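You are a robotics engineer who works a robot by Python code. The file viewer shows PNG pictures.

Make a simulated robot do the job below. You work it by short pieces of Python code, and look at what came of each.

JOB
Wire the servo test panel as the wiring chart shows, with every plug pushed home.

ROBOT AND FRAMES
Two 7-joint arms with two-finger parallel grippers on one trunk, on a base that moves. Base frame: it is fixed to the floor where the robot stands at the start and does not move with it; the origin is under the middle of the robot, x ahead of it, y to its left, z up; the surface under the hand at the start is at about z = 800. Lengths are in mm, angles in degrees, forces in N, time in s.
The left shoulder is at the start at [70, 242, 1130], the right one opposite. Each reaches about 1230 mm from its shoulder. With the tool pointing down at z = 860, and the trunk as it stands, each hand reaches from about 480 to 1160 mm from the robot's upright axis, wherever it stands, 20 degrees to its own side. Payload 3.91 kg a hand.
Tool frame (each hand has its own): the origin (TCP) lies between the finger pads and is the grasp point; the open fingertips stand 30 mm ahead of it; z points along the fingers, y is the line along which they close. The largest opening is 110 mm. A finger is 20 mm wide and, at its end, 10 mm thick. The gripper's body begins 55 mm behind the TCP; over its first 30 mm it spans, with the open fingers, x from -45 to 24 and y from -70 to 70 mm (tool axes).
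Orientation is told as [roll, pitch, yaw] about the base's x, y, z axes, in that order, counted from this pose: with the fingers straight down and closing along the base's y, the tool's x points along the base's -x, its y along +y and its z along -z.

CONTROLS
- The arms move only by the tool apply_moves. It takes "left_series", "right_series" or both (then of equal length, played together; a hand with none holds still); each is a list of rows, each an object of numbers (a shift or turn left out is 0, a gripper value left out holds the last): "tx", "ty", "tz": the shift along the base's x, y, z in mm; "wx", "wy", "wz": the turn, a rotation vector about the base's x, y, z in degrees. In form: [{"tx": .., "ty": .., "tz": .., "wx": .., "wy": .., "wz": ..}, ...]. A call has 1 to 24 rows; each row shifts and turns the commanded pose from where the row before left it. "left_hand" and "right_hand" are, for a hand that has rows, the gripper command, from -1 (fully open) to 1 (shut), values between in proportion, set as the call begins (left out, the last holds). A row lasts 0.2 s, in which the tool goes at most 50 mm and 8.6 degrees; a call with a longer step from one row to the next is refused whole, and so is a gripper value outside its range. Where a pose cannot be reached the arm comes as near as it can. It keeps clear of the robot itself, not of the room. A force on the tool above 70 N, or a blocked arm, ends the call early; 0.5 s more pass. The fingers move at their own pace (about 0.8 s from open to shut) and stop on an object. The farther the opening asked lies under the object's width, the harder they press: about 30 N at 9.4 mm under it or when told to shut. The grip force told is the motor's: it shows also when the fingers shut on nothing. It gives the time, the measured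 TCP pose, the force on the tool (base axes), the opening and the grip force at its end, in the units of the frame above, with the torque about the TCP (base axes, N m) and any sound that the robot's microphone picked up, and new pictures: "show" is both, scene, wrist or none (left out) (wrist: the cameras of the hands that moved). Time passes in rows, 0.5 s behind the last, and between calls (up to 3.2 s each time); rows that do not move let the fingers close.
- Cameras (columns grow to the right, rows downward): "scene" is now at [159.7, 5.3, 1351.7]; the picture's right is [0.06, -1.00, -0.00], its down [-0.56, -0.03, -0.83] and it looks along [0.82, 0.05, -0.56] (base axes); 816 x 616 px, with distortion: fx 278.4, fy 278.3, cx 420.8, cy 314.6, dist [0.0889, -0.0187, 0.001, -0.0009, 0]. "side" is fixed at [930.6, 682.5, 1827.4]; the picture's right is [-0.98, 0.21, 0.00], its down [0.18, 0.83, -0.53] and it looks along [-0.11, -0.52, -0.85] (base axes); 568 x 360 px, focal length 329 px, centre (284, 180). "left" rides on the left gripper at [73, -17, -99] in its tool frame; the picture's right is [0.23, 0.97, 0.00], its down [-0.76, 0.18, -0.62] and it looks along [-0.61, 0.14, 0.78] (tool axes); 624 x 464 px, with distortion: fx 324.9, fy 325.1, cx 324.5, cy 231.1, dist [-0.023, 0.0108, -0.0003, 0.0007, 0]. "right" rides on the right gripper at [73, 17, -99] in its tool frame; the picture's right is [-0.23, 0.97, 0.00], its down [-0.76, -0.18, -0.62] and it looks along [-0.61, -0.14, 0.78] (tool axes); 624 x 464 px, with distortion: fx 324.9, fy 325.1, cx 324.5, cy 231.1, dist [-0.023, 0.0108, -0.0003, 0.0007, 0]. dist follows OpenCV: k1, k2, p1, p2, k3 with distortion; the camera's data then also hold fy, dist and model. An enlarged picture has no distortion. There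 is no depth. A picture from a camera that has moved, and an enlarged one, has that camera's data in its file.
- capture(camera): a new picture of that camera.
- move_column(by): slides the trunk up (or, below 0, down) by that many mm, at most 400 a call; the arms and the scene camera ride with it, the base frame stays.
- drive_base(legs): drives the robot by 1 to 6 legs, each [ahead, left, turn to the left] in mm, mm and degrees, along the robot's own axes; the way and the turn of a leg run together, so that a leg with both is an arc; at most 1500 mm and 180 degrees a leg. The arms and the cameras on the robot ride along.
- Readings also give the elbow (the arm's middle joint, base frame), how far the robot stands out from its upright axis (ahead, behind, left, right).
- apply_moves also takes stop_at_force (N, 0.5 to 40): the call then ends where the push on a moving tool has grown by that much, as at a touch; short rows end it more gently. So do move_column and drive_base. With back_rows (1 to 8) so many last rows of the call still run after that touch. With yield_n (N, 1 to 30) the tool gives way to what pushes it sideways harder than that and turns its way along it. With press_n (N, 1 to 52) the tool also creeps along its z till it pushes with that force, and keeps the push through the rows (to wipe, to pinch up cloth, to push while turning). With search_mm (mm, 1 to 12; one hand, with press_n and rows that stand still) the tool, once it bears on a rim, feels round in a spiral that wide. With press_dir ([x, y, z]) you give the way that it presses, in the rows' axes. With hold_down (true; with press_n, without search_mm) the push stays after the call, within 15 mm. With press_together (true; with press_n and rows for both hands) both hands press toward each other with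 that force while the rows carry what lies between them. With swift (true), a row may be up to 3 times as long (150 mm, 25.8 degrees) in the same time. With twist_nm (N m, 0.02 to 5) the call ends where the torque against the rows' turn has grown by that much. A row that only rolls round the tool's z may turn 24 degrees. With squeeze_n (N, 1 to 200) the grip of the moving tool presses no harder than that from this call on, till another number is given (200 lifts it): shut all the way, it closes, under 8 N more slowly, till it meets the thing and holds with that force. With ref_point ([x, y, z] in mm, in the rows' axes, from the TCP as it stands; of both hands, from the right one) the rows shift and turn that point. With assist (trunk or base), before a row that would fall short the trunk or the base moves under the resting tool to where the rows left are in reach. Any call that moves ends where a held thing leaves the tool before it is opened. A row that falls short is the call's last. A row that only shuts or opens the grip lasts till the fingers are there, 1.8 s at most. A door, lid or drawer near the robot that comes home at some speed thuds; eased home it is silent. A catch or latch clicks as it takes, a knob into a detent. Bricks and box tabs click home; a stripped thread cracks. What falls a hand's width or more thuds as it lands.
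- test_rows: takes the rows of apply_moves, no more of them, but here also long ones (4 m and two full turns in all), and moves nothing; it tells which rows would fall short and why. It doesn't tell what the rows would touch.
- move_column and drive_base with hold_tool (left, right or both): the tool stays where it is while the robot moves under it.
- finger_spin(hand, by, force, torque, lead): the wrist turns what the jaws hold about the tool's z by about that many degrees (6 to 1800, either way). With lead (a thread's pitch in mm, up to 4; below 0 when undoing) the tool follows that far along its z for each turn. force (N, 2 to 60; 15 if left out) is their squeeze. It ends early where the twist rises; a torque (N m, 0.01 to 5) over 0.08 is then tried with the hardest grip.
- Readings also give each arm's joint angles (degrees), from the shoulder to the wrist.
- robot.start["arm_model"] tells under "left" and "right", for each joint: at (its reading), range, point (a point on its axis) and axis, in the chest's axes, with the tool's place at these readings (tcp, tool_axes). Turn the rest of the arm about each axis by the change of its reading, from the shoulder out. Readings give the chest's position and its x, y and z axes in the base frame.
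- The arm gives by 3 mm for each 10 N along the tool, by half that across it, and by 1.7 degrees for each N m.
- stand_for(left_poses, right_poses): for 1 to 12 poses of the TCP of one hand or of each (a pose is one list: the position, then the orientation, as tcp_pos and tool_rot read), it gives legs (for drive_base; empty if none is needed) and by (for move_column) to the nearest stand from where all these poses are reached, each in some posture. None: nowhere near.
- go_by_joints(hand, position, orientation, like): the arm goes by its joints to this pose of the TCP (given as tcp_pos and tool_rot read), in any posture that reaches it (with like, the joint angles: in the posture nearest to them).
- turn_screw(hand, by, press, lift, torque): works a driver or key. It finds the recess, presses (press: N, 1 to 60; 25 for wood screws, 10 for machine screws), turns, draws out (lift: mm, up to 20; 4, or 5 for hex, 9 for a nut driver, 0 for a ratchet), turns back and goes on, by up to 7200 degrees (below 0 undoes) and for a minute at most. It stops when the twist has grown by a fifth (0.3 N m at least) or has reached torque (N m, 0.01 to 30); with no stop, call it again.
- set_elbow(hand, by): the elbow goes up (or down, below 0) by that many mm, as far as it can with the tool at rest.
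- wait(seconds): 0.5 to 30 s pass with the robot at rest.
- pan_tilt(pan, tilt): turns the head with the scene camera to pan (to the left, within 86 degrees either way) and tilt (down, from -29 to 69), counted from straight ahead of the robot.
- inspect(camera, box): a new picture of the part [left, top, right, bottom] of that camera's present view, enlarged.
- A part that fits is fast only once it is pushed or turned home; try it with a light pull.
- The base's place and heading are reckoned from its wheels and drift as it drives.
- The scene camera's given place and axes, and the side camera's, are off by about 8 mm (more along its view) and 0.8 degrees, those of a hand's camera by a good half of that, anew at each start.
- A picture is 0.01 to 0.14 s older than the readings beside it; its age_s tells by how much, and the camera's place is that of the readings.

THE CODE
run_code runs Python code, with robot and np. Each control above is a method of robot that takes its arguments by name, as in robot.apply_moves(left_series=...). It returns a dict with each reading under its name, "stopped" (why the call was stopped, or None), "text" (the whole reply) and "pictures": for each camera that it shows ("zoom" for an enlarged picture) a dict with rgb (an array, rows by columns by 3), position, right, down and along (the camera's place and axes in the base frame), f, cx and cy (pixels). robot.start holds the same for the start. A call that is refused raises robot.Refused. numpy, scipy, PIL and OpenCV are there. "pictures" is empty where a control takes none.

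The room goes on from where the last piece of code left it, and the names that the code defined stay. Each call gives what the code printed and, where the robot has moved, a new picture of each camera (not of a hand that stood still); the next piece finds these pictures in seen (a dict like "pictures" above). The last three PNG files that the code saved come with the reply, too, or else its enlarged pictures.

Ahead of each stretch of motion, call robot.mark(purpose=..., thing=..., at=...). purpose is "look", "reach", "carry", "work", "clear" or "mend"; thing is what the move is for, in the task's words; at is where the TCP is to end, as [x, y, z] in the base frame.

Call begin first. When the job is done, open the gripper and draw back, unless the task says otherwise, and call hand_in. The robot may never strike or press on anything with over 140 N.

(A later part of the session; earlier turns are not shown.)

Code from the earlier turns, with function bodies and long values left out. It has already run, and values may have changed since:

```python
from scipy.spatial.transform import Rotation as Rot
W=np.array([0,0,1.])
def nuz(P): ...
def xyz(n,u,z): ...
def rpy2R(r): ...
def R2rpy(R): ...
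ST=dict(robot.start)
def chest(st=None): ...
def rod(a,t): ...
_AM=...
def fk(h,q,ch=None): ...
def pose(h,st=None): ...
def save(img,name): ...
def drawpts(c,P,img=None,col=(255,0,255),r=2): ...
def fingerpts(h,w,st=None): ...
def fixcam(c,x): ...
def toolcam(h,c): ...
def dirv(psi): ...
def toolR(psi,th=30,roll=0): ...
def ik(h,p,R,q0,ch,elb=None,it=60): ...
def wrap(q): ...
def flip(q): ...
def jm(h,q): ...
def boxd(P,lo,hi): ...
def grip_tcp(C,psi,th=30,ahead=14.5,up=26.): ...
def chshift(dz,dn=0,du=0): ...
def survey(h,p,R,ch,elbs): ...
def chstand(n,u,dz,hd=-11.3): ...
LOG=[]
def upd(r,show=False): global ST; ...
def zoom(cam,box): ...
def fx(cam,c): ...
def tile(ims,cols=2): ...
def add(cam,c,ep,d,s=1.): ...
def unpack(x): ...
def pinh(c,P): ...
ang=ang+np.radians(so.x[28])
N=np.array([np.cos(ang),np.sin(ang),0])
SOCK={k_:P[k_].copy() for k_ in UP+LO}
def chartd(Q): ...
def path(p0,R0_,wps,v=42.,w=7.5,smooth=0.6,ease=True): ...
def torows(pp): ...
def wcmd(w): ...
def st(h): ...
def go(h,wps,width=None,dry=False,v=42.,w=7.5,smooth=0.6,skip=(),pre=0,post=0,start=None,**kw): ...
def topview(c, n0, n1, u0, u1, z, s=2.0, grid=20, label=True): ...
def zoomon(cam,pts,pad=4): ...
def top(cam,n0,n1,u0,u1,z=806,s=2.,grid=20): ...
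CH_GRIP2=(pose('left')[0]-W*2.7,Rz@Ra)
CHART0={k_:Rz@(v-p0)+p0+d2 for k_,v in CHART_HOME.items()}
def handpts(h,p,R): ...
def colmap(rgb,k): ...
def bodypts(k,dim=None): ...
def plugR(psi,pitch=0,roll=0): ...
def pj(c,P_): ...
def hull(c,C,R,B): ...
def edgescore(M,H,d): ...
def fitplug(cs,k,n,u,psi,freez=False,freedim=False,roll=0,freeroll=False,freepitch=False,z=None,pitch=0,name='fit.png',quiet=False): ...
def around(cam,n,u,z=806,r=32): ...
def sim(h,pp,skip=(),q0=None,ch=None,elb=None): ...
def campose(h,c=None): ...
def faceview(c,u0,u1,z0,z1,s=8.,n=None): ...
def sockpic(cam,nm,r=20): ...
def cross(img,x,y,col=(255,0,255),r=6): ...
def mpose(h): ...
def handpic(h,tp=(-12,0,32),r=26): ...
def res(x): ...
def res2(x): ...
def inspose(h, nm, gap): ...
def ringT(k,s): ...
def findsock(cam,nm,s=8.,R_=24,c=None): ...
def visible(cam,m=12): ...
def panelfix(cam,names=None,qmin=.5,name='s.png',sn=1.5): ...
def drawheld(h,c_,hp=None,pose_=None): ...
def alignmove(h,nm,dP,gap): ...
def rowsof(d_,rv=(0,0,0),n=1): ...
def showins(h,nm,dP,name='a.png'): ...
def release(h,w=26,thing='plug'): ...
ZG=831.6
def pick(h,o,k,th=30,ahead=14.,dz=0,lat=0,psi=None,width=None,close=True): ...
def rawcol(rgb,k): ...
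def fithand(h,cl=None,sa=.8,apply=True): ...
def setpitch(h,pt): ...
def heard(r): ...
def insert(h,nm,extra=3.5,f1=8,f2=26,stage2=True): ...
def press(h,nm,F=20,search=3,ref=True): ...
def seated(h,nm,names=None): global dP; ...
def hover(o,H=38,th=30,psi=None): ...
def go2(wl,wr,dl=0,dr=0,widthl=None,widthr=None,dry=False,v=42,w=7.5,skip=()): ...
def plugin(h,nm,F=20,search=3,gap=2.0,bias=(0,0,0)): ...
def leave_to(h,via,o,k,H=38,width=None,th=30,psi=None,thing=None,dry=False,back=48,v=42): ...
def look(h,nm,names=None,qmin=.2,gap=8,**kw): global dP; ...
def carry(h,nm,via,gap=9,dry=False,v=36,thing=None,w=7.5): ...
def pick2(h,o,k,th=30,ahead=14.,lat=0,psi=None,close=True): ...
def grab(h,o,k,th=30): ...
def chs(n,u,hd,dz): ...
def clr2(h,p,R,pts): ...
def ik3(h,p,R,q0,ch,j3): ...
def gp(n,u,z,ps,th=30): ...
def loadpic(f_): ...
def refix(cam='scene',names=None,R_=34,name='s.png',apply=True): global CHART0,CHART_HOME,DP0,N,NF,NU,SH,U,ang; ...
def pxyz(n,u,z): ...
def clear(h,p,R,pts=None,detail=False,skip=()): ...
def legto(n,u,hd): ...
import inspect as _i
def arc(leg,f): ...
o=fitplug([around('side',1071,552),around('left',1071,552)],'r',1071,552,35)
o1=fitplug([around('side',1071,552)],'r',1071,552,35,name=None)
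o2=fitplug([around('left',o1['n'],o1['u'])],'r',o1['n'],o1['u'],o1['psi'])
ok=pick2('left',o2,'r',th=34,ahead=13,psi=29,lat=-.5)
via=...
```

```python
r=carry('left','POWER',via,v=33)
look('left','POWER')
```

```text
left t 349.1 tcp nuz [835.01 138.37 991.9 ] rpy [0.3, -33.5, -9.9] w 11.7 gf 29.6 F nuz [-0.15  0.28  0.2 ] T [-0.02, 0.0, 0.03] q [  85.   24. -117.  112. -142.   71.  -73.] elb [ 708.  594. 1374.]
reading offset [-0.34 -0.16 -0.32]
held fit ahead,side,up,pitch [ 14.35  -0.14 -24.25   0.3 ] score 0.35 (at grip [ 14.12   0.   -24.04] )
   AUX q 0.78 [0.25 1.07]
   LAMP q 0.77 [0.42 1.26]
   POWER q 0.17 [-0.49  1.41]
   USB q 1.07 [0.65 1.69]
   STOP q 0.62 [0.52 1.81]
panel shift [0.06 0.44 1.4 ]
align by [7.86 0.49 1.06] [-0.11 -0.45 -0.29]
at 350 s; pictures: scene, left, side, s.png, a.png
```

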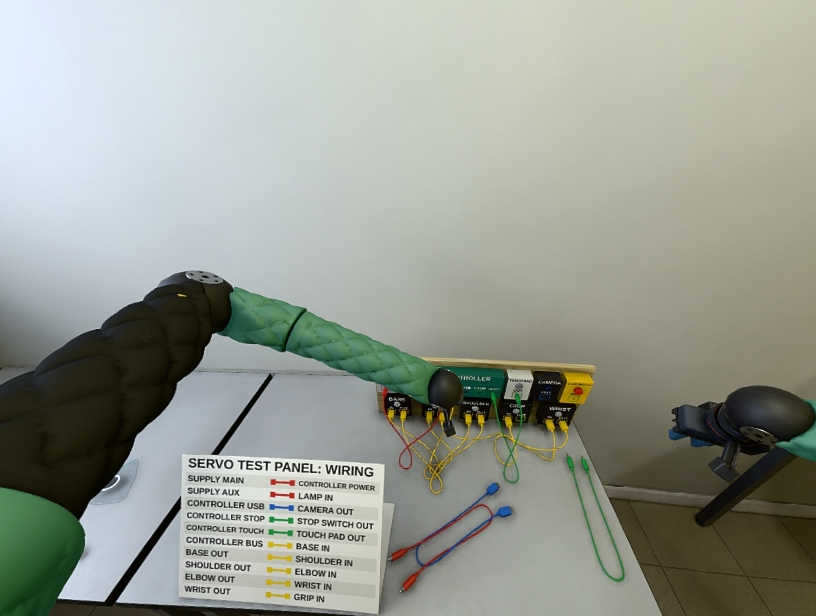

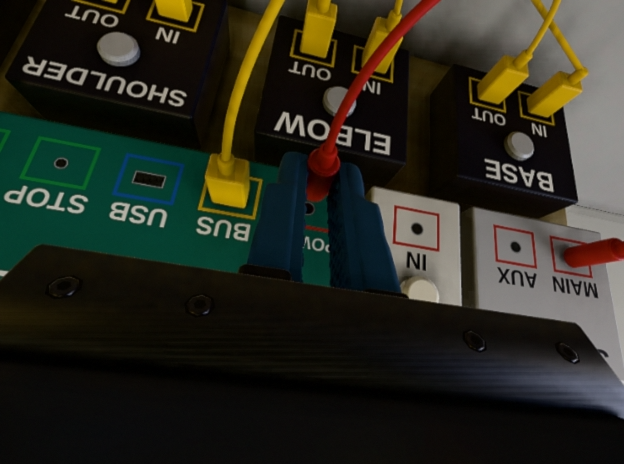

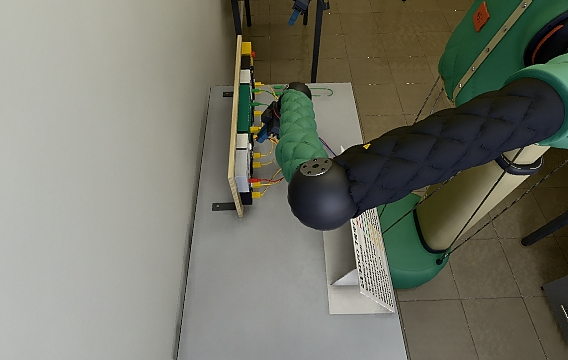

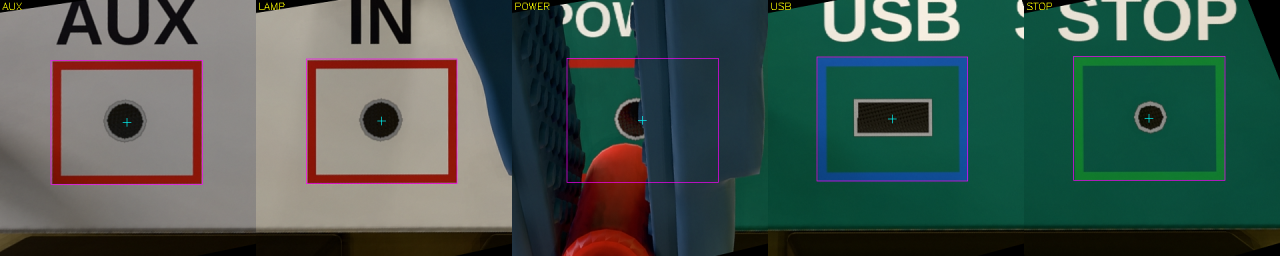

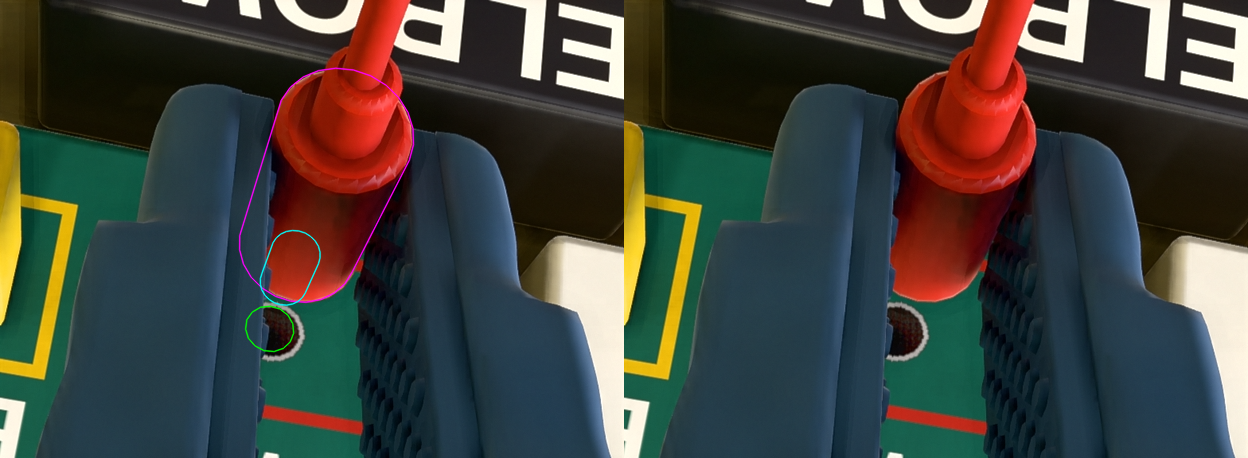

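```python
r=plugin('left','POWER',gap=2.5,bias=(0,.4,.6))
seated('left','POWER',['LAMP','USB','STOP'])
save(top('scene',440,760,-100,320,z=806,s=2.4,grid=20),'a.png')
print(_AM['left']['rg'].T,_AM['right']['rg'].T)
```

```text
align by [7.36 0.89 1.66] [-0.11 -0.45 -0.29]
STOPPED stopped in row 3 (left hand): it sank and bears again, or is held from two sides; the commanded pose is now the measured one
left t 354.1 tcp nuz [854.74 138.29 993.2 ] rpy [0.0, -32.6, -10.7] w 11.6 gf 29.6 F nuz [-2.78  0.21  1.8 ] T [0.02, 0.02, -0.01] q [  86.   24. -116.  110. -140.   69.  -76.] elb [ 707.  592. 1376.]
heard snap went [6.95 0.35 0.7 ] dt 3.8
body front rel. socket [-1.06 -0.71  0.46]
   LAMP q 0.76 [-0.45  1.15]
   USB q 1.06 [-0.03  1.34]
   STOP q 0.60 [-0.11  1.39]
panel shift nuz [ 0.3  -0.28  1.13] res 0.12070510160263836
held fit ahead,side,up,pitch [ 14.35  -0.1  -24.17   1.62] score 0.36 (at grip [ 14.12   0.   -24.04] )
seated: body front rel. socket [-1.29  0.05  1.12] axis [ 1.   -0.01  0.  ]
[[ -66.  -23. -147.    2. -164. -115. -172.]
 [ 170.  147.  147.  144.  164.  115.  172.]] [[ -66.  -23. -147.    2. -164. -115. -172.]
 [ 170.  147.  147.  144.  164.  115.  172.]]
at 354 s; pictures: scene, left, side, a.png
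```

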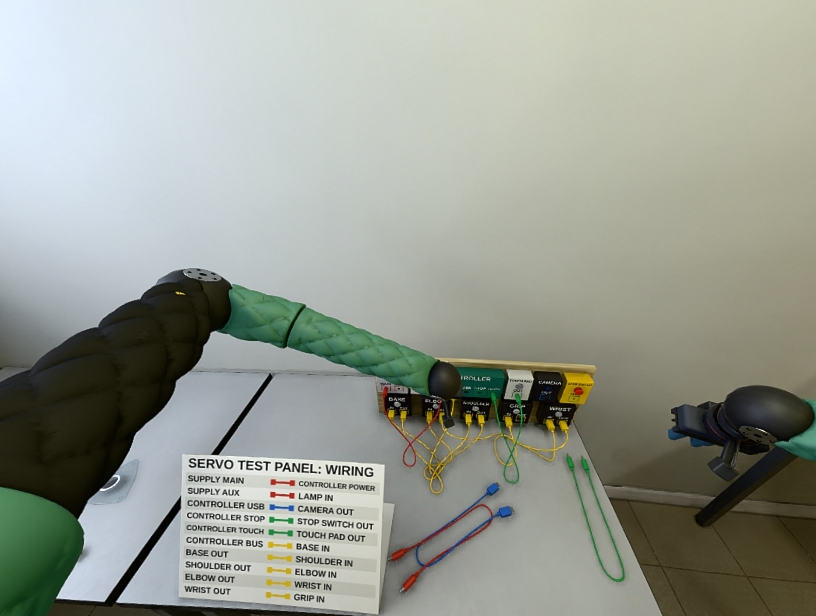

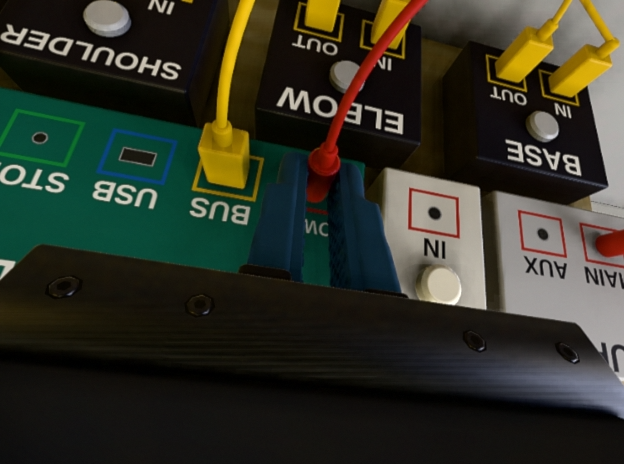

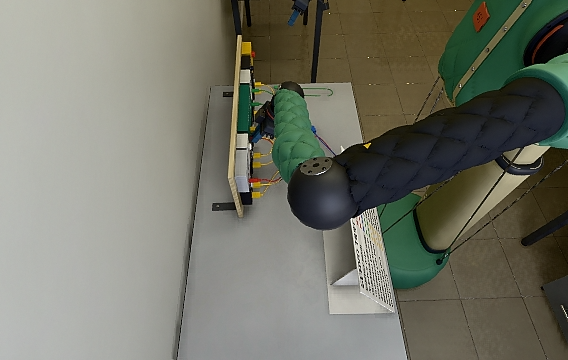

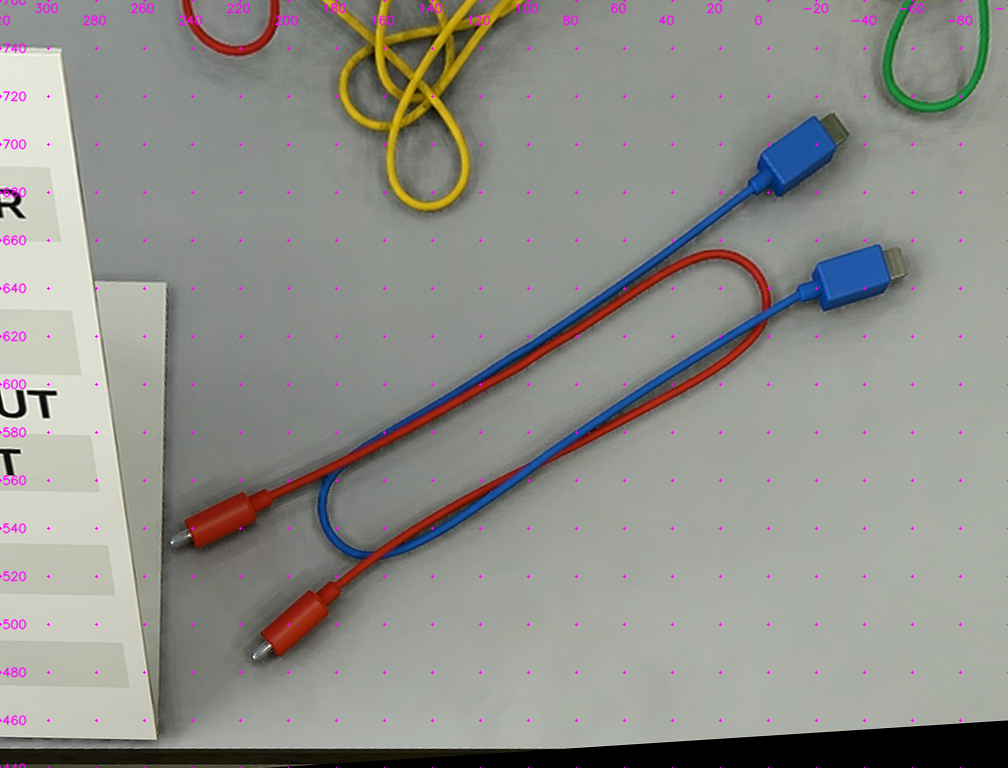

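```python
ra=fitplug([around('scene',543,228)],'r',543,228,113,name=None);rb=fitplug([around('scene',501,197)],'r',501,197,131,name=None)
print({k:nuz(v).round() for k,v in CHART0.items()})
ch=chest()
def chat(n,u,hd=0,dz=0):
    x,y,h0=ST['robot x, y, heading'];Rz=rod(W,np.radians(np.degrees(ang)+hd-h0));return (ch[0]-[x,y,0])@Rz.T+pxyz(n,u,dz),Rz@ch[1]
for stand in ((130,160,0),(130,60,0),(130,-20,0)):
  for nm,o_ in (('ra',ra),('rb',rb)):
    for th in (30,):
      pg,Rg=hover(o_,0,th)
      for j3 in (-125,-110,-95,-80):
        q,e,pts=ik3('left',pg,Rg,[70,30,j3,120,-120,80,20],chat(*stand),j3)
        print(stand,nm,th,'L',q.round(),round(e,1),nuz(pts[3]).round(),clear('left',pg,Rg,pts,True)['chart'])
for nm,o_ in (('ra',ra),('rb',rb)):
    pg,Rg=hover(o_,0,30)
    for j3 in (-125,-110,-95):
        q,e,pts=ik3('right',pg,Rg,[70,30,j3,120,-120,80,120],ch,j3)
        print(nm,'R',q.round(),round(e,1),nuz(pts[3]).round(),clear('right',pg,Rg,pts,True)['chart'])
```

```text
plug r n,u,psi,z [543.  227.9 115.9 806.5] dim [27.4 13.  13. ] roll,pitch [0. 0.] score 0.56
plug r n,u,psi,z [500.3 196.8 131.4 806.5] dim [27.4 13.  13. ] roll,pitch [0. 0.] score 0.59
{'cTL': array([ 611.,  670., 1062.]), 'cTR': array([ 604.,  252., 1062.]), 'cBL': array([462., 672., 803.]), 'cBR': array([455., 254., 803.])}
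(130, 160, 0) ra 30 L [  72.   20. -125.  114. -105.   85.   39.] 0.0 [ 692.  547. 1254.] (-33, 'fore')
(130, 160, 0) ra 30 L [  59.   26. -110.  114. -114.   99.   34.] 0.0 [ 628.  599. 1165.] (-47, 'fore')
(130, 160, 0) ra 30 L [  46.   28.  -95.  114. -123.  110.   28.] 0.0 [ 555.  621. 1088.] (-44, 'fore')
(130, 160, 0) ra 30 L [  32.   28.  -80.  114. -134.  120.   19.] 0.0 [ 474.  617. 1020.] (-36, 'fore')
(130, 160, 0) rb 30 L [  71.   18. -125.  114. -100.   80.   54.] 0.1 [ 693.  531. 1246.] (-32, 'fore')
(130, 160, 0) rb 30 L [  58.   24. -110.  114. -108.   94.   50.] 0.0 [ 627.  586. 1155.] (-40, 'fore')
(130, 160, 0) rb 30 L [  44.   27.  -95.  114. -117.  107.   45.] 0.0 [ 551.  608. 1076.] (-34, 'fore')
(130, 160, 0) rb 30 L [  31.   26.  -80.  114. -127.  118.   38.] 0.0 [ 466.  604. 1008.] (-23, 'fore')
(130, 60, 0) ra 30 L [  71.   32. -125.  119. -112.   87.   34.] 0.0 [ 647.  553. 1259.] (-39, 'fore')
(130, 60, 0) ra 30 L [  58.   37. -110.  119. -119.   98.   28.] 0.0 [ 583.  594. 1187.] (-37, 'fore')
(130, 60, 0) ra 30 L [  45.   39.  -95.  119. -126.  107.   22.] 0.0 [ 517.  610. 1123.] (-33, 'fore')
(130, 60, 0) ra 30 L [  33.   39.  -80.  119. -134.  116.   15.] 0.0 [ 449.  607. 1064.] (-26, 'fore')
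(130, 60, 0) rb 30 L [  70.   30. -125.  120. -106.   82.   49.] 0.0 [ 651.  540. 1249.] (-30, 'fore')
(130, 60, 0) rb 30 L [  57.   36. -110.  120. -113.   94.   45.] 0.0 [ 584.  583. 1176.] (-27, 'fore')
(130, 60, 0) rb 30 L [  44.   38.  -95.  120. -119.  104.   40.] 0.0 [ 515.  600. 1111.] (-20, 'fore')
(130, 60, 0) rb 30 L [  31.   38.  -80.  120. -127.  114.   33.] 0.0 [ 443.  597. 1052.] (-11, 'fore')
(130, -20, 0) ra 30 L [  70.   41. -125.  121. -117.   87.   28.] 0.0 [ 597.  551. 1272.] (-28, 'fore')
(130, -20, 0) ra 30 L [  58.   46. -110.  121. -122.   96.   22.] 0.0 [ 537.  581. 1213.] (-24, 'fore')
(130, -20, 0) ra 30 L [  45.   48.  -95.  121. -128.  104.   17.] 0.0 [ 479.  593. 1160.] (-20, 'fore')
(130, -20, 0) ra 30 L [  33.   48.  -80.  121. -134.  111.   10.] 0.0 [ 421.  591. 1109.] (-14, 'fore')
(130, -20, 0) rb 30 L [  69.   40. -125.  122. -111.   83.   43.] 0.0 [ 602.  540. 1262.] (-16, 'fore')
(130, -20, 0) rb 30 L [  57.   45. -110.  122. -116.   93.   39.] 0.0 [ 539.  573. 1202.] (-12, 'fore')
(130, -20, 0) rb 30 L [  44.   47.  -95.  122. -122.  101.   34.] 0.0 [ 478.  585. 1148.] (-6, 'fore')
(130, -20, 0) rb 30 L [  31.   46.  -80.  122. -127.  109.   28.] 0.0 [ 417.  583. 1097.] (2, 'fore')
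ra R [  71.   26. -125.  117. -119.   34.  164.] 0.0 [ 669. -297. 1252.] (40, 'hand')
ra R [  59.   32. -110.  117. -119.   45.  153.] 0.0 [ 604. -343. 1173.] (40, 'hand')
ra R [  46.   35.  -95.  117. -120.   56.  146.] 0.0 [ 535. -361. 1103.] (40, 'hand')
rb R [  70.   28. -125.  119. -111.   38.  142.] 0.0 [ 658. -315. 1245.] (37, 'hand')
rb R [  57.   34. -110.  119. -112.   50.  135.] 0.0 [ 591. -359. 1169.] (37, 'hand')
rb R [  44.   36.  -95.  119. -115.   61.  129.] 0.0 [ 521. -376. 1102.] (37, 'hand')
at 354 s; pictures: 1185_zoom.png, 1187_zoom.png
```

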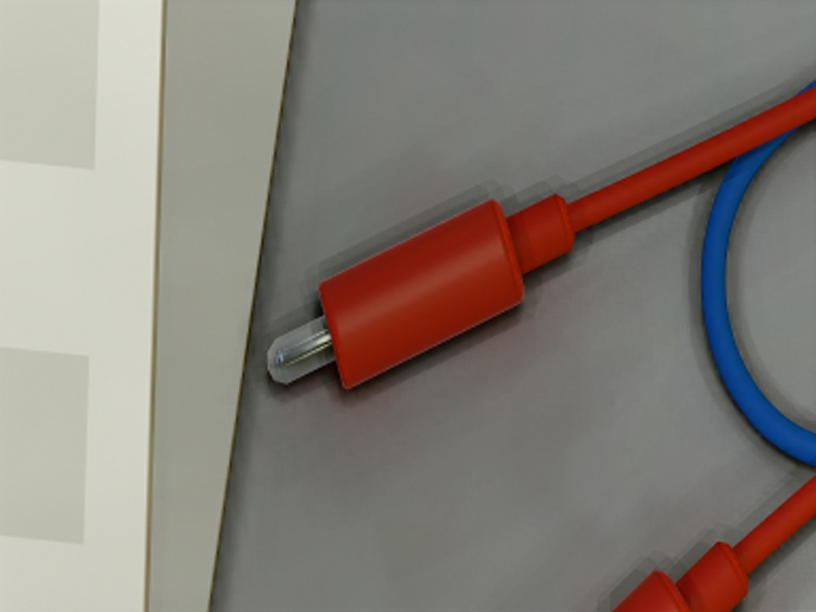

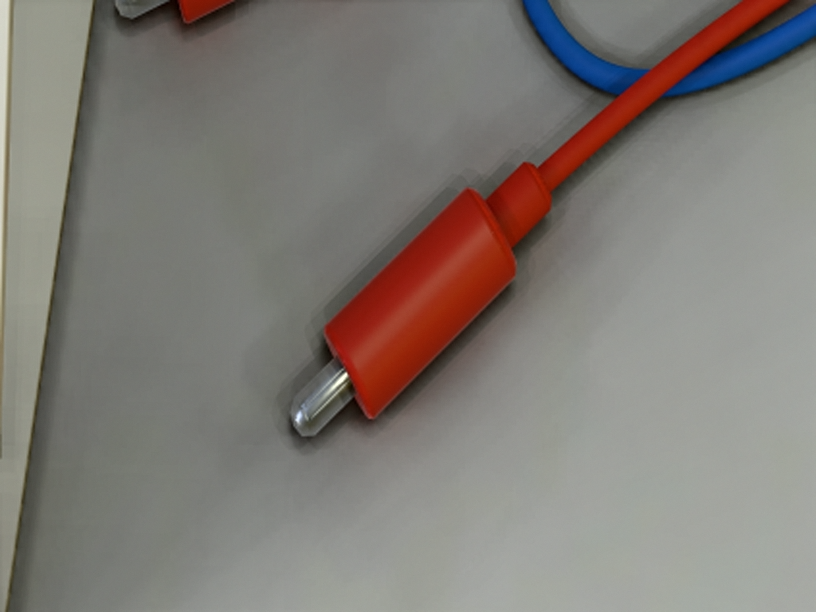

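```python
g1b=fitplug([around('scene',783,-286)],'g',783,-286,-4,name='a.png');g1a=fitplug([around('scene',786,-247)],'g',786,-247,-4,name='b.png')
def chgrip():
    e1=CHART0['cTL']-CHART0['cTR'];e1[2]=0;e1/=np.linalg.norm(e1);yaw=np.degrees(np.arctan2(e1[1],e1[0]));Rg=rpy2R([30,0,yaw])
    return (CHART0['cTL']+CHART0['cTR'])/2+15*Rg[:,2],Rg
pgc,Rgc=chgrip();print(nuz(pgc),R2rpy(Rgc),nuz(CH_GRIP2[0]),R2rpy(CH_GRIP2[1]))
p,R=campose('left')
slerp=lambda Ra,Rb,f:Rot.from_rotvec(f*Rot.from_matrix(Rb@Ra.T).as_rotvec()).as_matrix()@Ra
wl=[(p-48*R[:,2],R),(xyz(790,220,1130),slerp(R,Rgc,.25)),(xyz(700,400,1170),slerp(R,Rgc,.75)),(pgc-95*Rgc[:,2],Rgc)]
ph,Rh=hover(g1b,38)
wr=[(xyz(750,-300,930),Rh),(ph+W*20,Rh),(ph,Rh)]
go2(wl,wr,dry=True)
```

```text
plug g n,u,psi,z [ 783.3 -286.9   -4.4  806.5] dim [27.4 13.  13. ] roll,pitch [0. 0.] score 0.59
plug g n,u,psi,z [ 786.3 -247.2   -4.4  806.5] dim [27.4 13.  13. ] roll,pitch [0. 0.] score 0.63
[ 600.18  460.96 1048.78] [30.    0.   78.69] [ 600.21  462.36 1050.4 ] [29.9  0.2 78. ]
17 rows
 L {'q': [90.0, 64.0, -107.0, 125.0, -73.0, 92.0, -32.0], 'elbow': [474.0, 869.0, 1427.0], 'clear': {'panel': (41, 'hand', 0)}, 'jm': (18, 4, 11), 'err': 0.0} 
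 R {'q': [73.0, 70.0, -118.0, 114.0, -155.0, 44.0, -95.0], 'elbow': [408.0, -581.0, 1350.0], 'clear': {}, 'jm': (9, 5, 6), 'err': 0.0} 
 every row is in reach
at 354 s; pictures: scene, side, a.png, b.png
```

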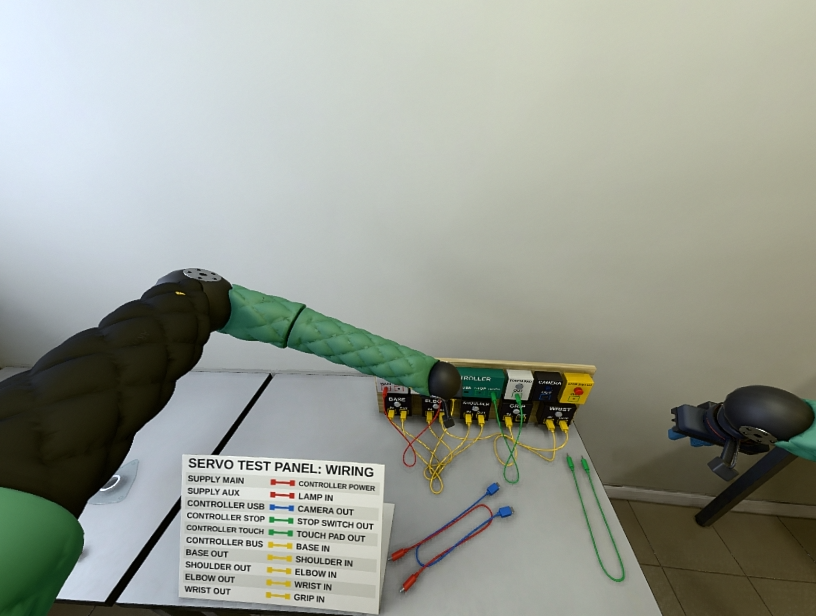

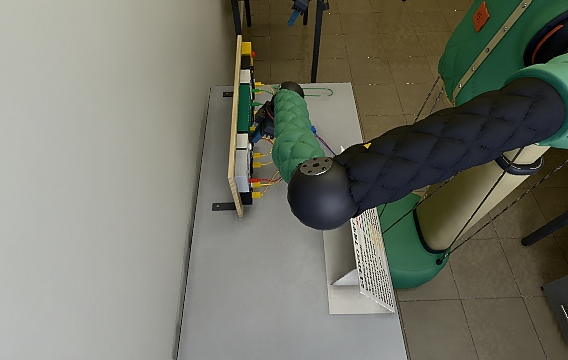

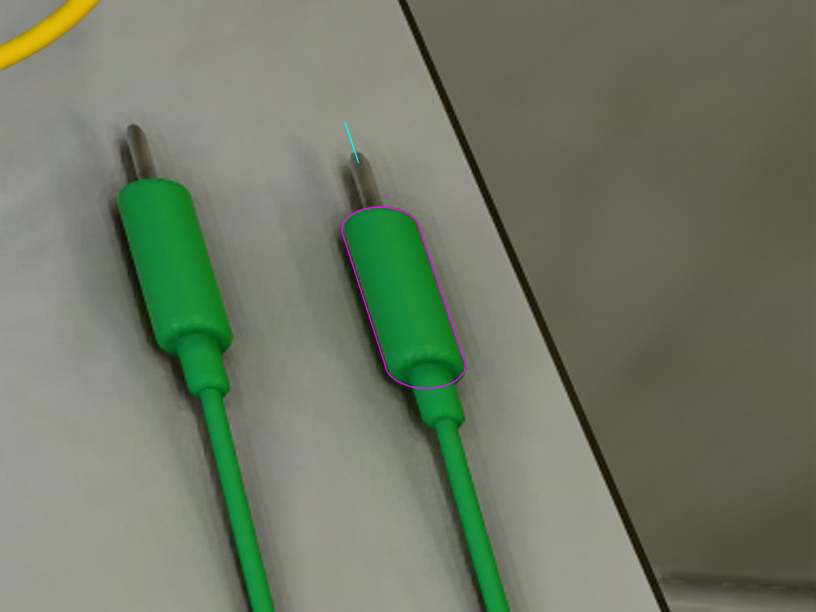

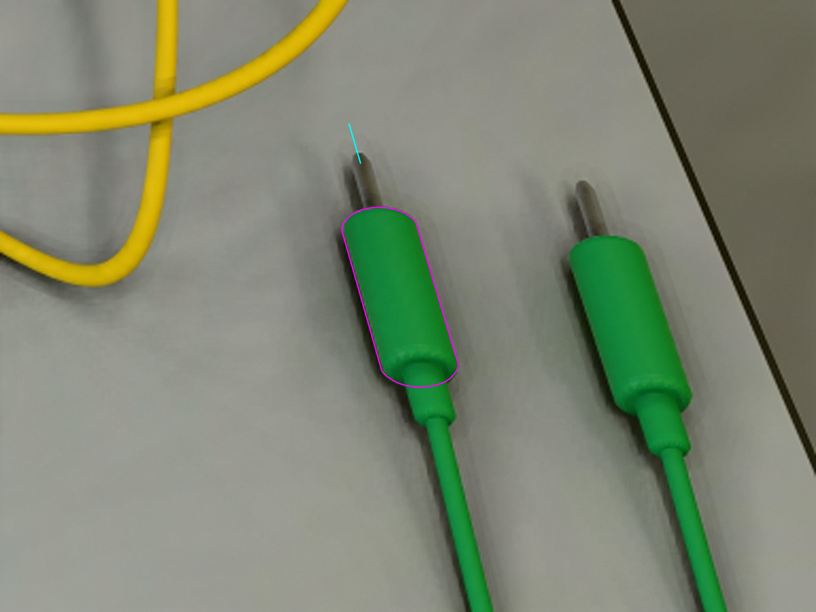

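```python
release('left',24,thing='red lead plug in CONTROLLER POWER')
robot.mark(purpose='reach',thing='green lead plug',at=(ph-W*38).tolist())
r=go2(wl,wr,dr=6)
o=fitplug([around('right',g1b['n'],g1b['u'])],'g',g1b['n'],g1b['u'],g1b['psi'])
```

```text
left t 359.6 tcp nuz [ 647.14  461.93 1130.8 ] rpy [30.0, -0.4, 78.8] w 24.3 gf 0.1 F nuz [ 0.76 -0.27 -0.2 ] T [0.01, 0.0, 0.0] q [  92.   63. -108.  125.  -73.   92.  -31.] elb [ 477.  871. 1426.]
right t 359.6 tcp nuz [ 767.34 -286.94  870.8 ] rpy [0.1, -30.1, -15.0] w 25.8 gf 0.0 F nuz [1.18 0.21 0.  ] T [0.0, -0.03, 0.02] q [  72.   70. -117.  113. -155.   44.  -96.] elb [ 406. -574. 1345.]
plug g n,u,psi,z [ 782.1 -289.2   -4.5  806.5] dim [27.4 13.  13. ] roll,pitch [0. 0.] score 0.57
at 360 s; pictures: scene, right, left, side, fit.png
```

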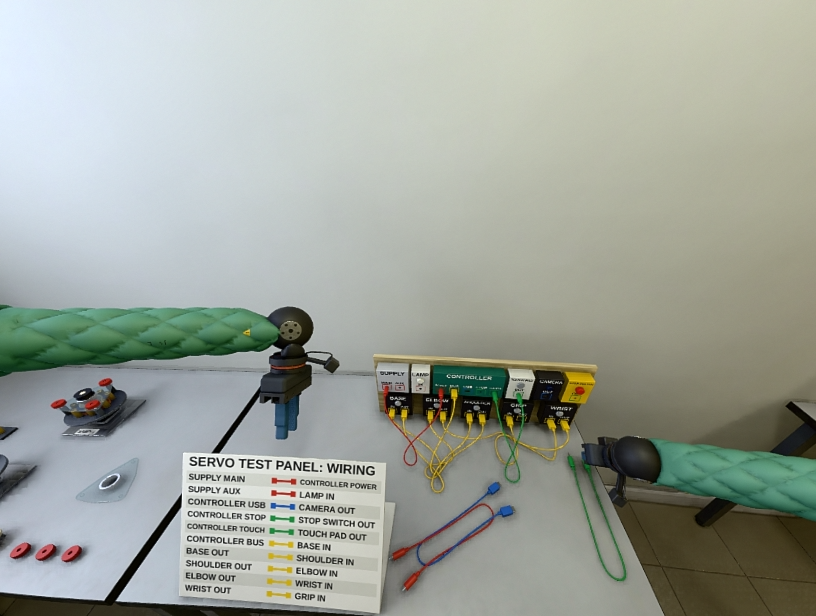

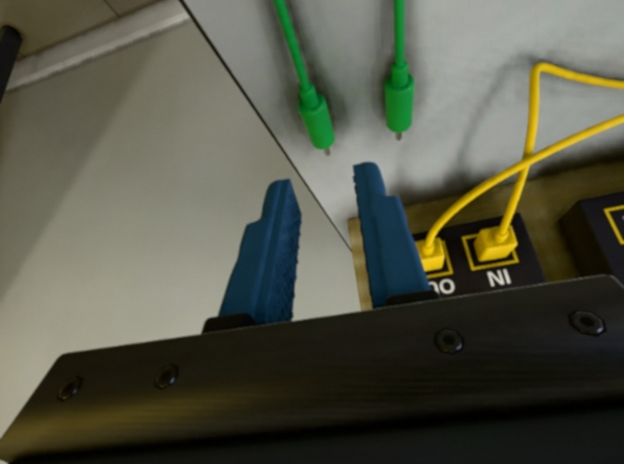

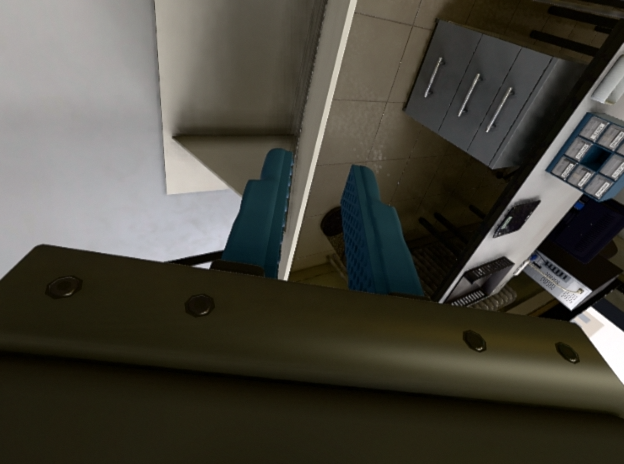

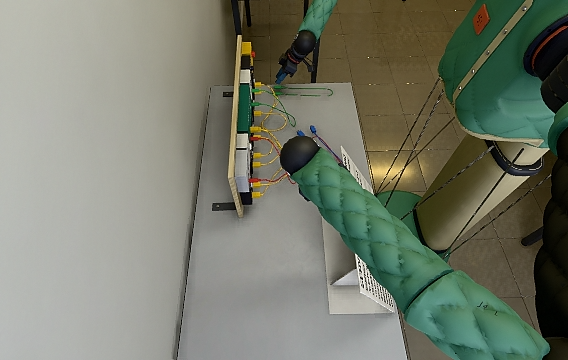

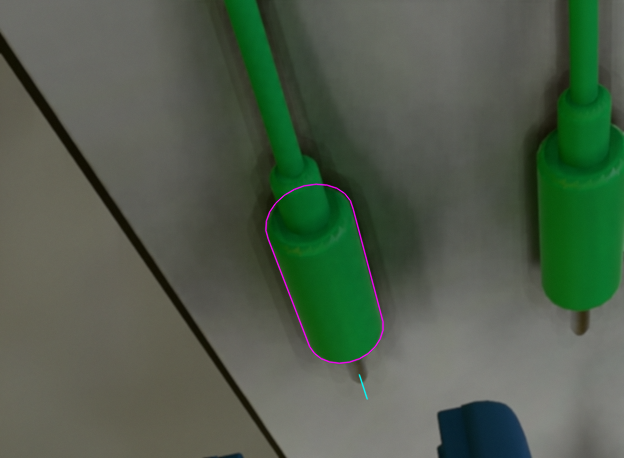

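```python
ok=pick2('right',o,'g',ahead=14.5)
if ok and 10<ST['right_width']<13.5:
    p,R=campose('right')
    via=[(p+W*40,R),(xyz(760,-230,950),toolR(-2)),(xyz(775,-90,1015),toolR(0)),(xyz(798,10,1000),toolR(0))]
    pp=carry('right','STOP',via,dry=True,v=32)
    s_=sim('right',pp)
    if s_['jm'][0]>=3:
        r=carry('right','STOP',via,v=32);look('right','STOP')
```

```text
STOPPED stopped in row 9 (right hand): the force on the tool changed by as much as was asked; the commanded pose now lies on the row's line, as far along as the tool got
right t 362.7 tcp nuz [ 767.3  -286.14  830.5 ] rpy [0.1, -30.1, -15.0] w 25.8 gf 0.4 F nuz [ 1.05 -1.33  1.  ] T [-0.05, 0.0, 0.02] q [  68.   67. -116.  109. -159.   42.  -92.] elb [ 419. -566. 1327.]
right t 363.4 tcp nuz [ 767.63 -286.28  830.6 ] rpy [0.3, -30.3, -14.7] w 11.3 gf 30.0 F nuz [-0.29  0.46  0.9 ] T [-0.01, 0.01, 0.06] q [  68.   67. -116.  109. -160.   42.  -92.] elb [ 419. -566. 1327.]
in hand (ahead, side, up) [ 13.75   0.   -23.59]
15 rows {'q': [78.0, 44.0, -109.0, 118.0, -143.0, 68.0, -90.0], 'elbow': [602.0, -435.0, 1340.0], 'clear': {'panel': (40, 'hand', 14), 'table': (69, 'cam', 0)}, 'jm': (6, 5, 0), 'err': 0.0} | every row is in reach
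right t 367.5 tcp nuz [828.44  19.38 989.9 ] rpy [-0.2, -30.1, -10.4] w 11.3 gf 30.0 F nuz [0.5 0.6 0.2] T [-0.01, -0.05, 0.01] q [  78.   44. -109.  118. -144.   68.  -89.] elb [ 602. -435. 1340.]
reading offset [-0.01  0.39  0.33]
held fit ahead,side,up,pitch [ 14.09   0.27 -24.14  -0.53] score 0.25 (at grip [ 13.75   0.   -23.59] )
   USB q 0.97 [0.72 2.67]
   STOP q 0.18 [1.31 2.63]
   CAM q 0.81 [1.96 2.8 ]
   GRIP_OUT q 0.72 [1.79 3.31]
panel shift [0.56 0.86 2.44]
align by [ 8.87 -0.76  2.05] [ 0.26 -0.45  0.25]
at 368 s; pictures: scene, right, side, s.png, a.png
```

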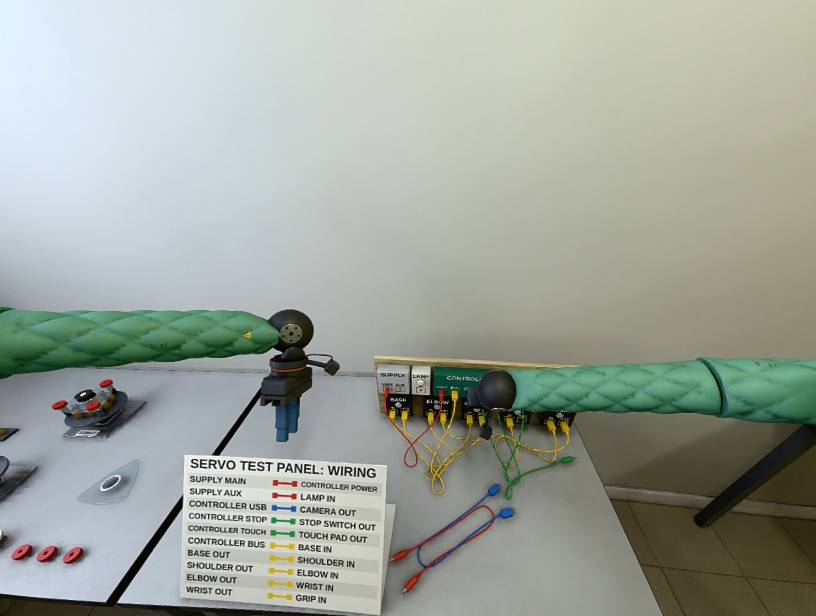

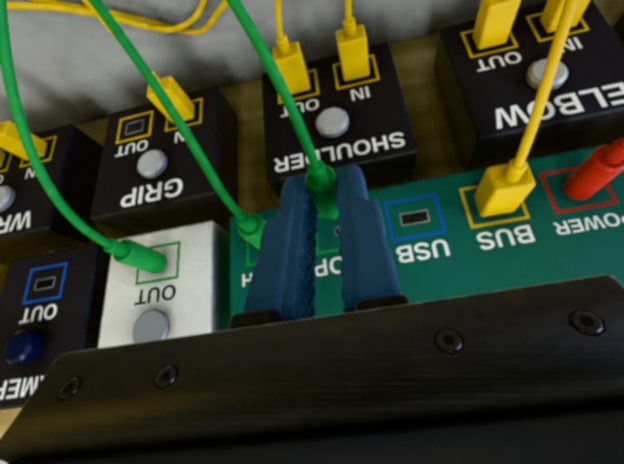

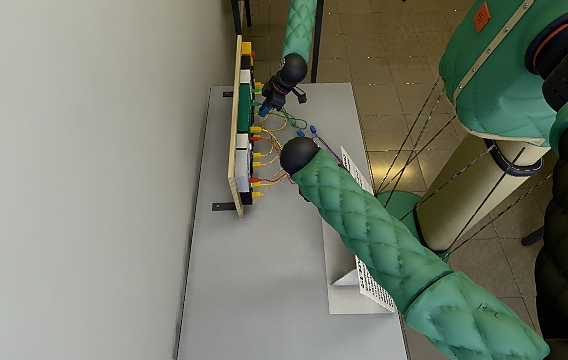

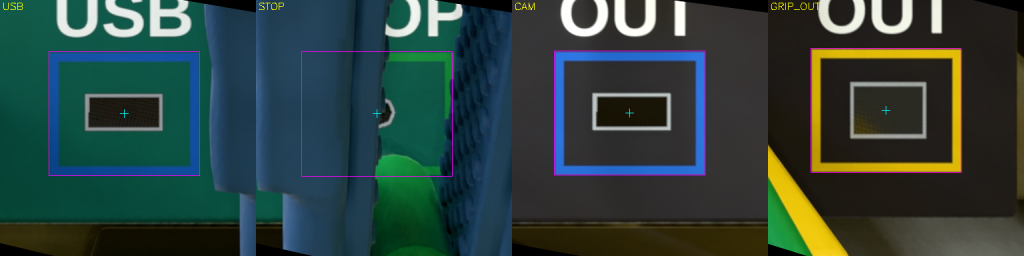

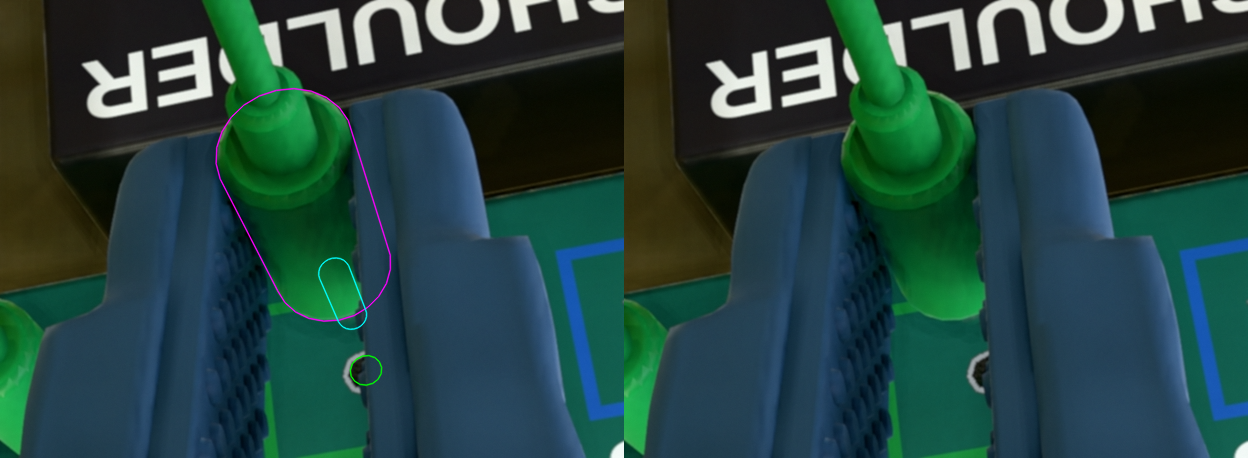

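```python
r=plugin('right','STOP',gap=2.5,bias=(0,.2,.6))
seated('right','STOP',['USB','CAM','GRIP_OUT'])
save(top('scene',640,880,-320,40,z=806,s=2.6,grid=20),'a.png')
```

```text
align by [ 8.37 -0.56  2.65] [ 0.26 -0.45  0.25]
STOPPED stopped in row 3 (right hand): it sank and bears again, or is held from two sides; the commanded pose is now the measured one
right t 374.5 tcp nuz [852.29  19.03 995.2 ] rpy [-0.4, -29.5, -9.8] w 11.3 gf 30.5 F nuz [-5.03 -1.42  3.2 ] T [-0.04, -0.07, 0.01] q [  79.   44. -108.  116. -142.   67.  -92.] elb [ 608. -431. 1340.]
heard snap went [6.67 0.19 0.7 ] dt 6.2
body front rel. socket [-3.43  0.68  1.44]
   USB q 0.98 [0.96 1.81]
   CAM q 0.62 [1.04 2.03]
   GRIP_OUT q 0.74 [0.88 1.68]
panel shift nuz [-0.05  0.98  1.89] res 0.12003585889125645
held fit ahead,side,up,pitch [ 14.13   0.26 -24.15  -0.21] score 0.27 (at grip [ 13.75   0.   -23.59] )
seated: body front rel. socket [-2.78  0.55  2.05] axis [ 1.    0.01 -0.02]
at 375 s; pictures: scene, right, side, a.png
```

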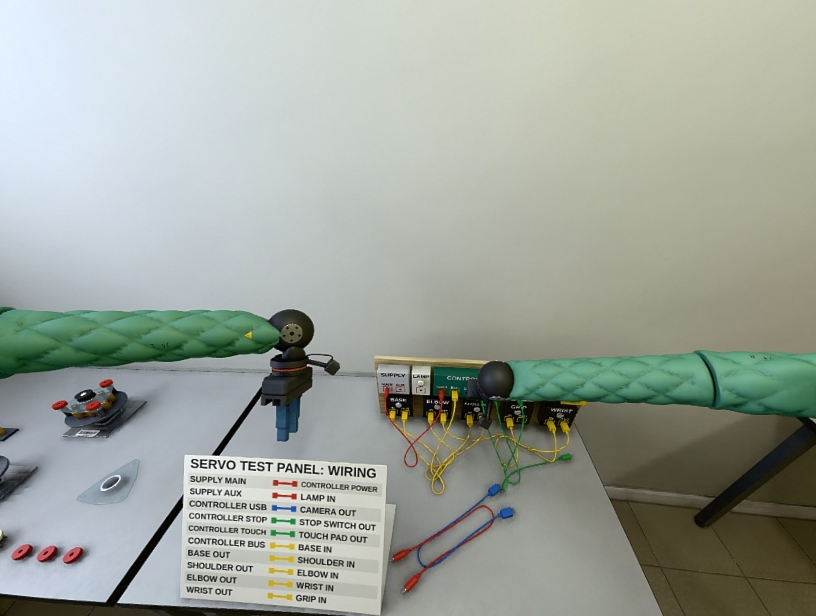

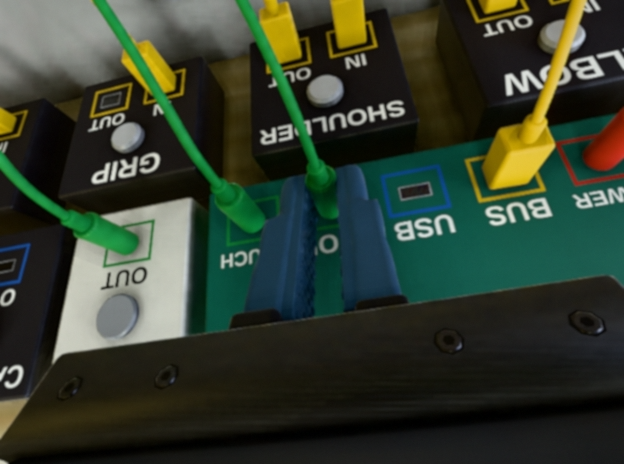

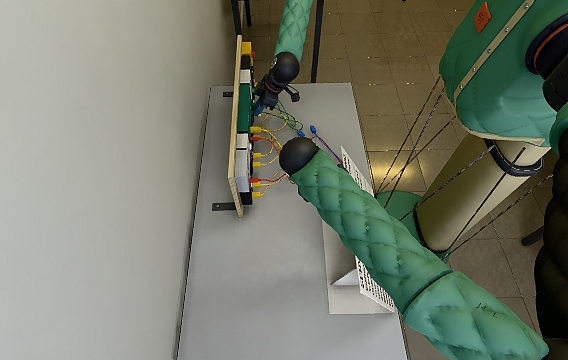

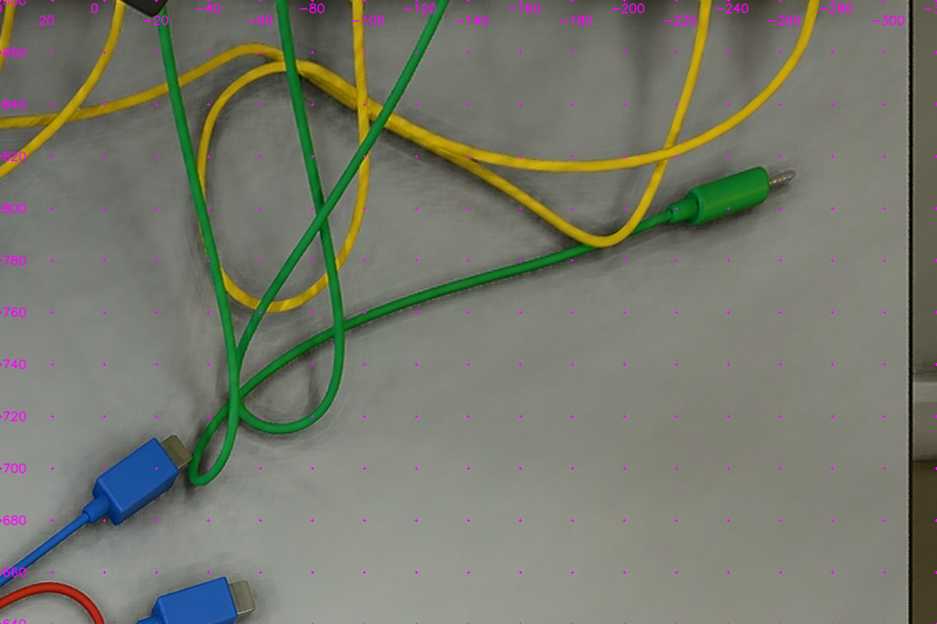

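```python
def gapview(nm,cam='side',r=26,name='a.png'):
    s_=SOCK[nm];c_=zoomon(cam,[s_+xyz(a_,b_,z_) for a_ in(-45,12) for b_ in(-r,r) for z_ in(-8,8)],0)
    if name: save(c_['rgb'],name)
    return c_
c_=gapview('STOP',r=50);c2=gapview('POWER',r=50,name='b.png')
c3=handpic('right',(-6,0,35),34);save(c3['rgb'],'c.png')
for l in LOG:
    for k in l:
        if 'went since' in k: print(l['t'],k[:9],nuz(l[k]).round(1),l.get('heard'))
```

```text
35.1 the left  [10.4 -0.1  2.5] snap
58.1 the left  [7.3 0.2 1.7] snap
75.9 the right [6.6 0.3 0.7] snap
90.9 the right [9.3 0.3 1. ] snap
108.3 the right [ 9.1 -0.3  1.1] snap
128.9 the right [ 6.8 -0.3  0.9] snap
147.7 the right [6.9 0.2 0.6] snap
167.0 the right [ 6.6 -0.1  1.1] snap
182.9 the left  [7.  0.1 1. ] snap
198.3 the left  [ 9.2 -0.6  0.8] snap
221.6 the left  [ 6.7 -0.4  0.6] snap
244.9 the left  [6.6 0.5 0.6] snap
336.0 the left  [ 6.2 -0.2  0.1] snap
354.1 the left  [6.9 0.3 0.7] snap
374.5 the right [6.7 0.2 0.7] snap
at 375 s; pictures: a.png, b.png, c.png
```

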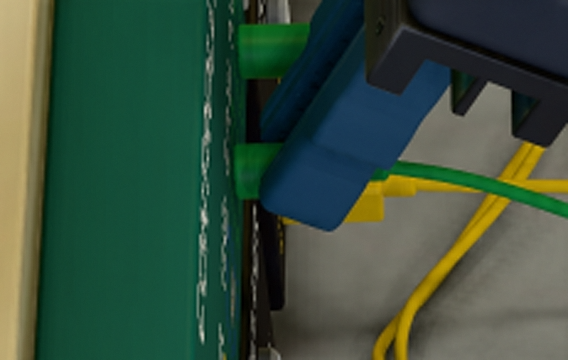

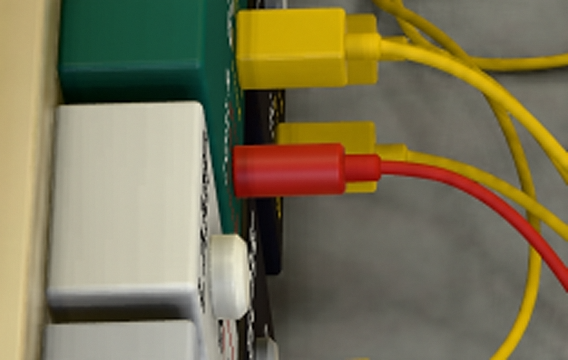

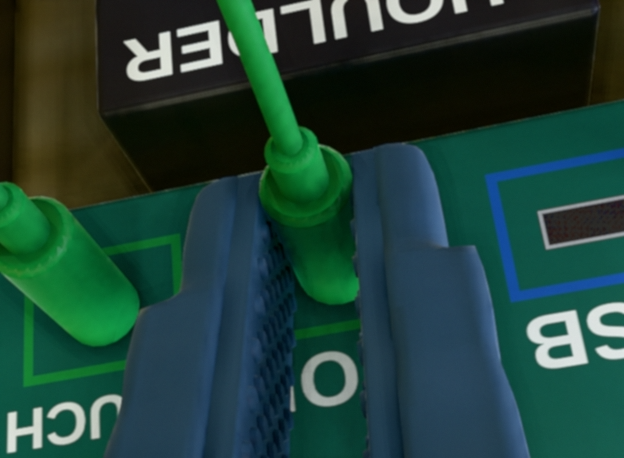

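```python
cs=[zoomon(cm,[xyz(a_,b_,z_) for a_ in(770,885) for b_ in(-290,-170) for z_ in(800,870)],0) for cm in('scene','side','left')]
for c_,nm in zip(cs,'abc'): save(c_['rgb'],nm+'.png')
g1a=fitplug([around('scene',805,-240)],'g',805,-240,-70,name=None)
print({k:nuz(SOCK[k]).round(1) for k in SOCK})
```

```text
Traceback (most recent call last):
  File "code111", line 2, in <module>
    cs=[zoomon(cm,[xyz(a_,b_,z_) for a_ in(770,885) for b_ in(-290,-170) for z_ in(800,870)],0) for cm in('scene','side','left')]
        ~~~~~~^^^^^^^^^^^^^^^^^^^^^^^^^^^^^^^^^^^^^^^^^^^^^^^^^^^^^^^^^^^^^^^^^^^^^^^^^^^^^^^^^
  File "code18", line 25, in zoomon
    return fx(cam,zoom(cam,[lo[0],lo[1],hi[0],hi[1]]))
                  ~~~~^^^^^^^^^^^^^^^^^^^^^^^^^^^^^^^
  File "code13", line 2, in zoom
    def zoom(cam,box): return Z(robot.inspect(camera=cam,box=[float(x) for x in box]))
                                ~~~~~~~~~~~~~^^^^^^^^^^^^^^^^^^^^^^^^^^^^^^^^^^^^^^^^
Refused: 1144.9500910790766 is not a number from 0 to 464
at 375 s; pictures: 1261_zoom.png, 1263_zoom.png
```

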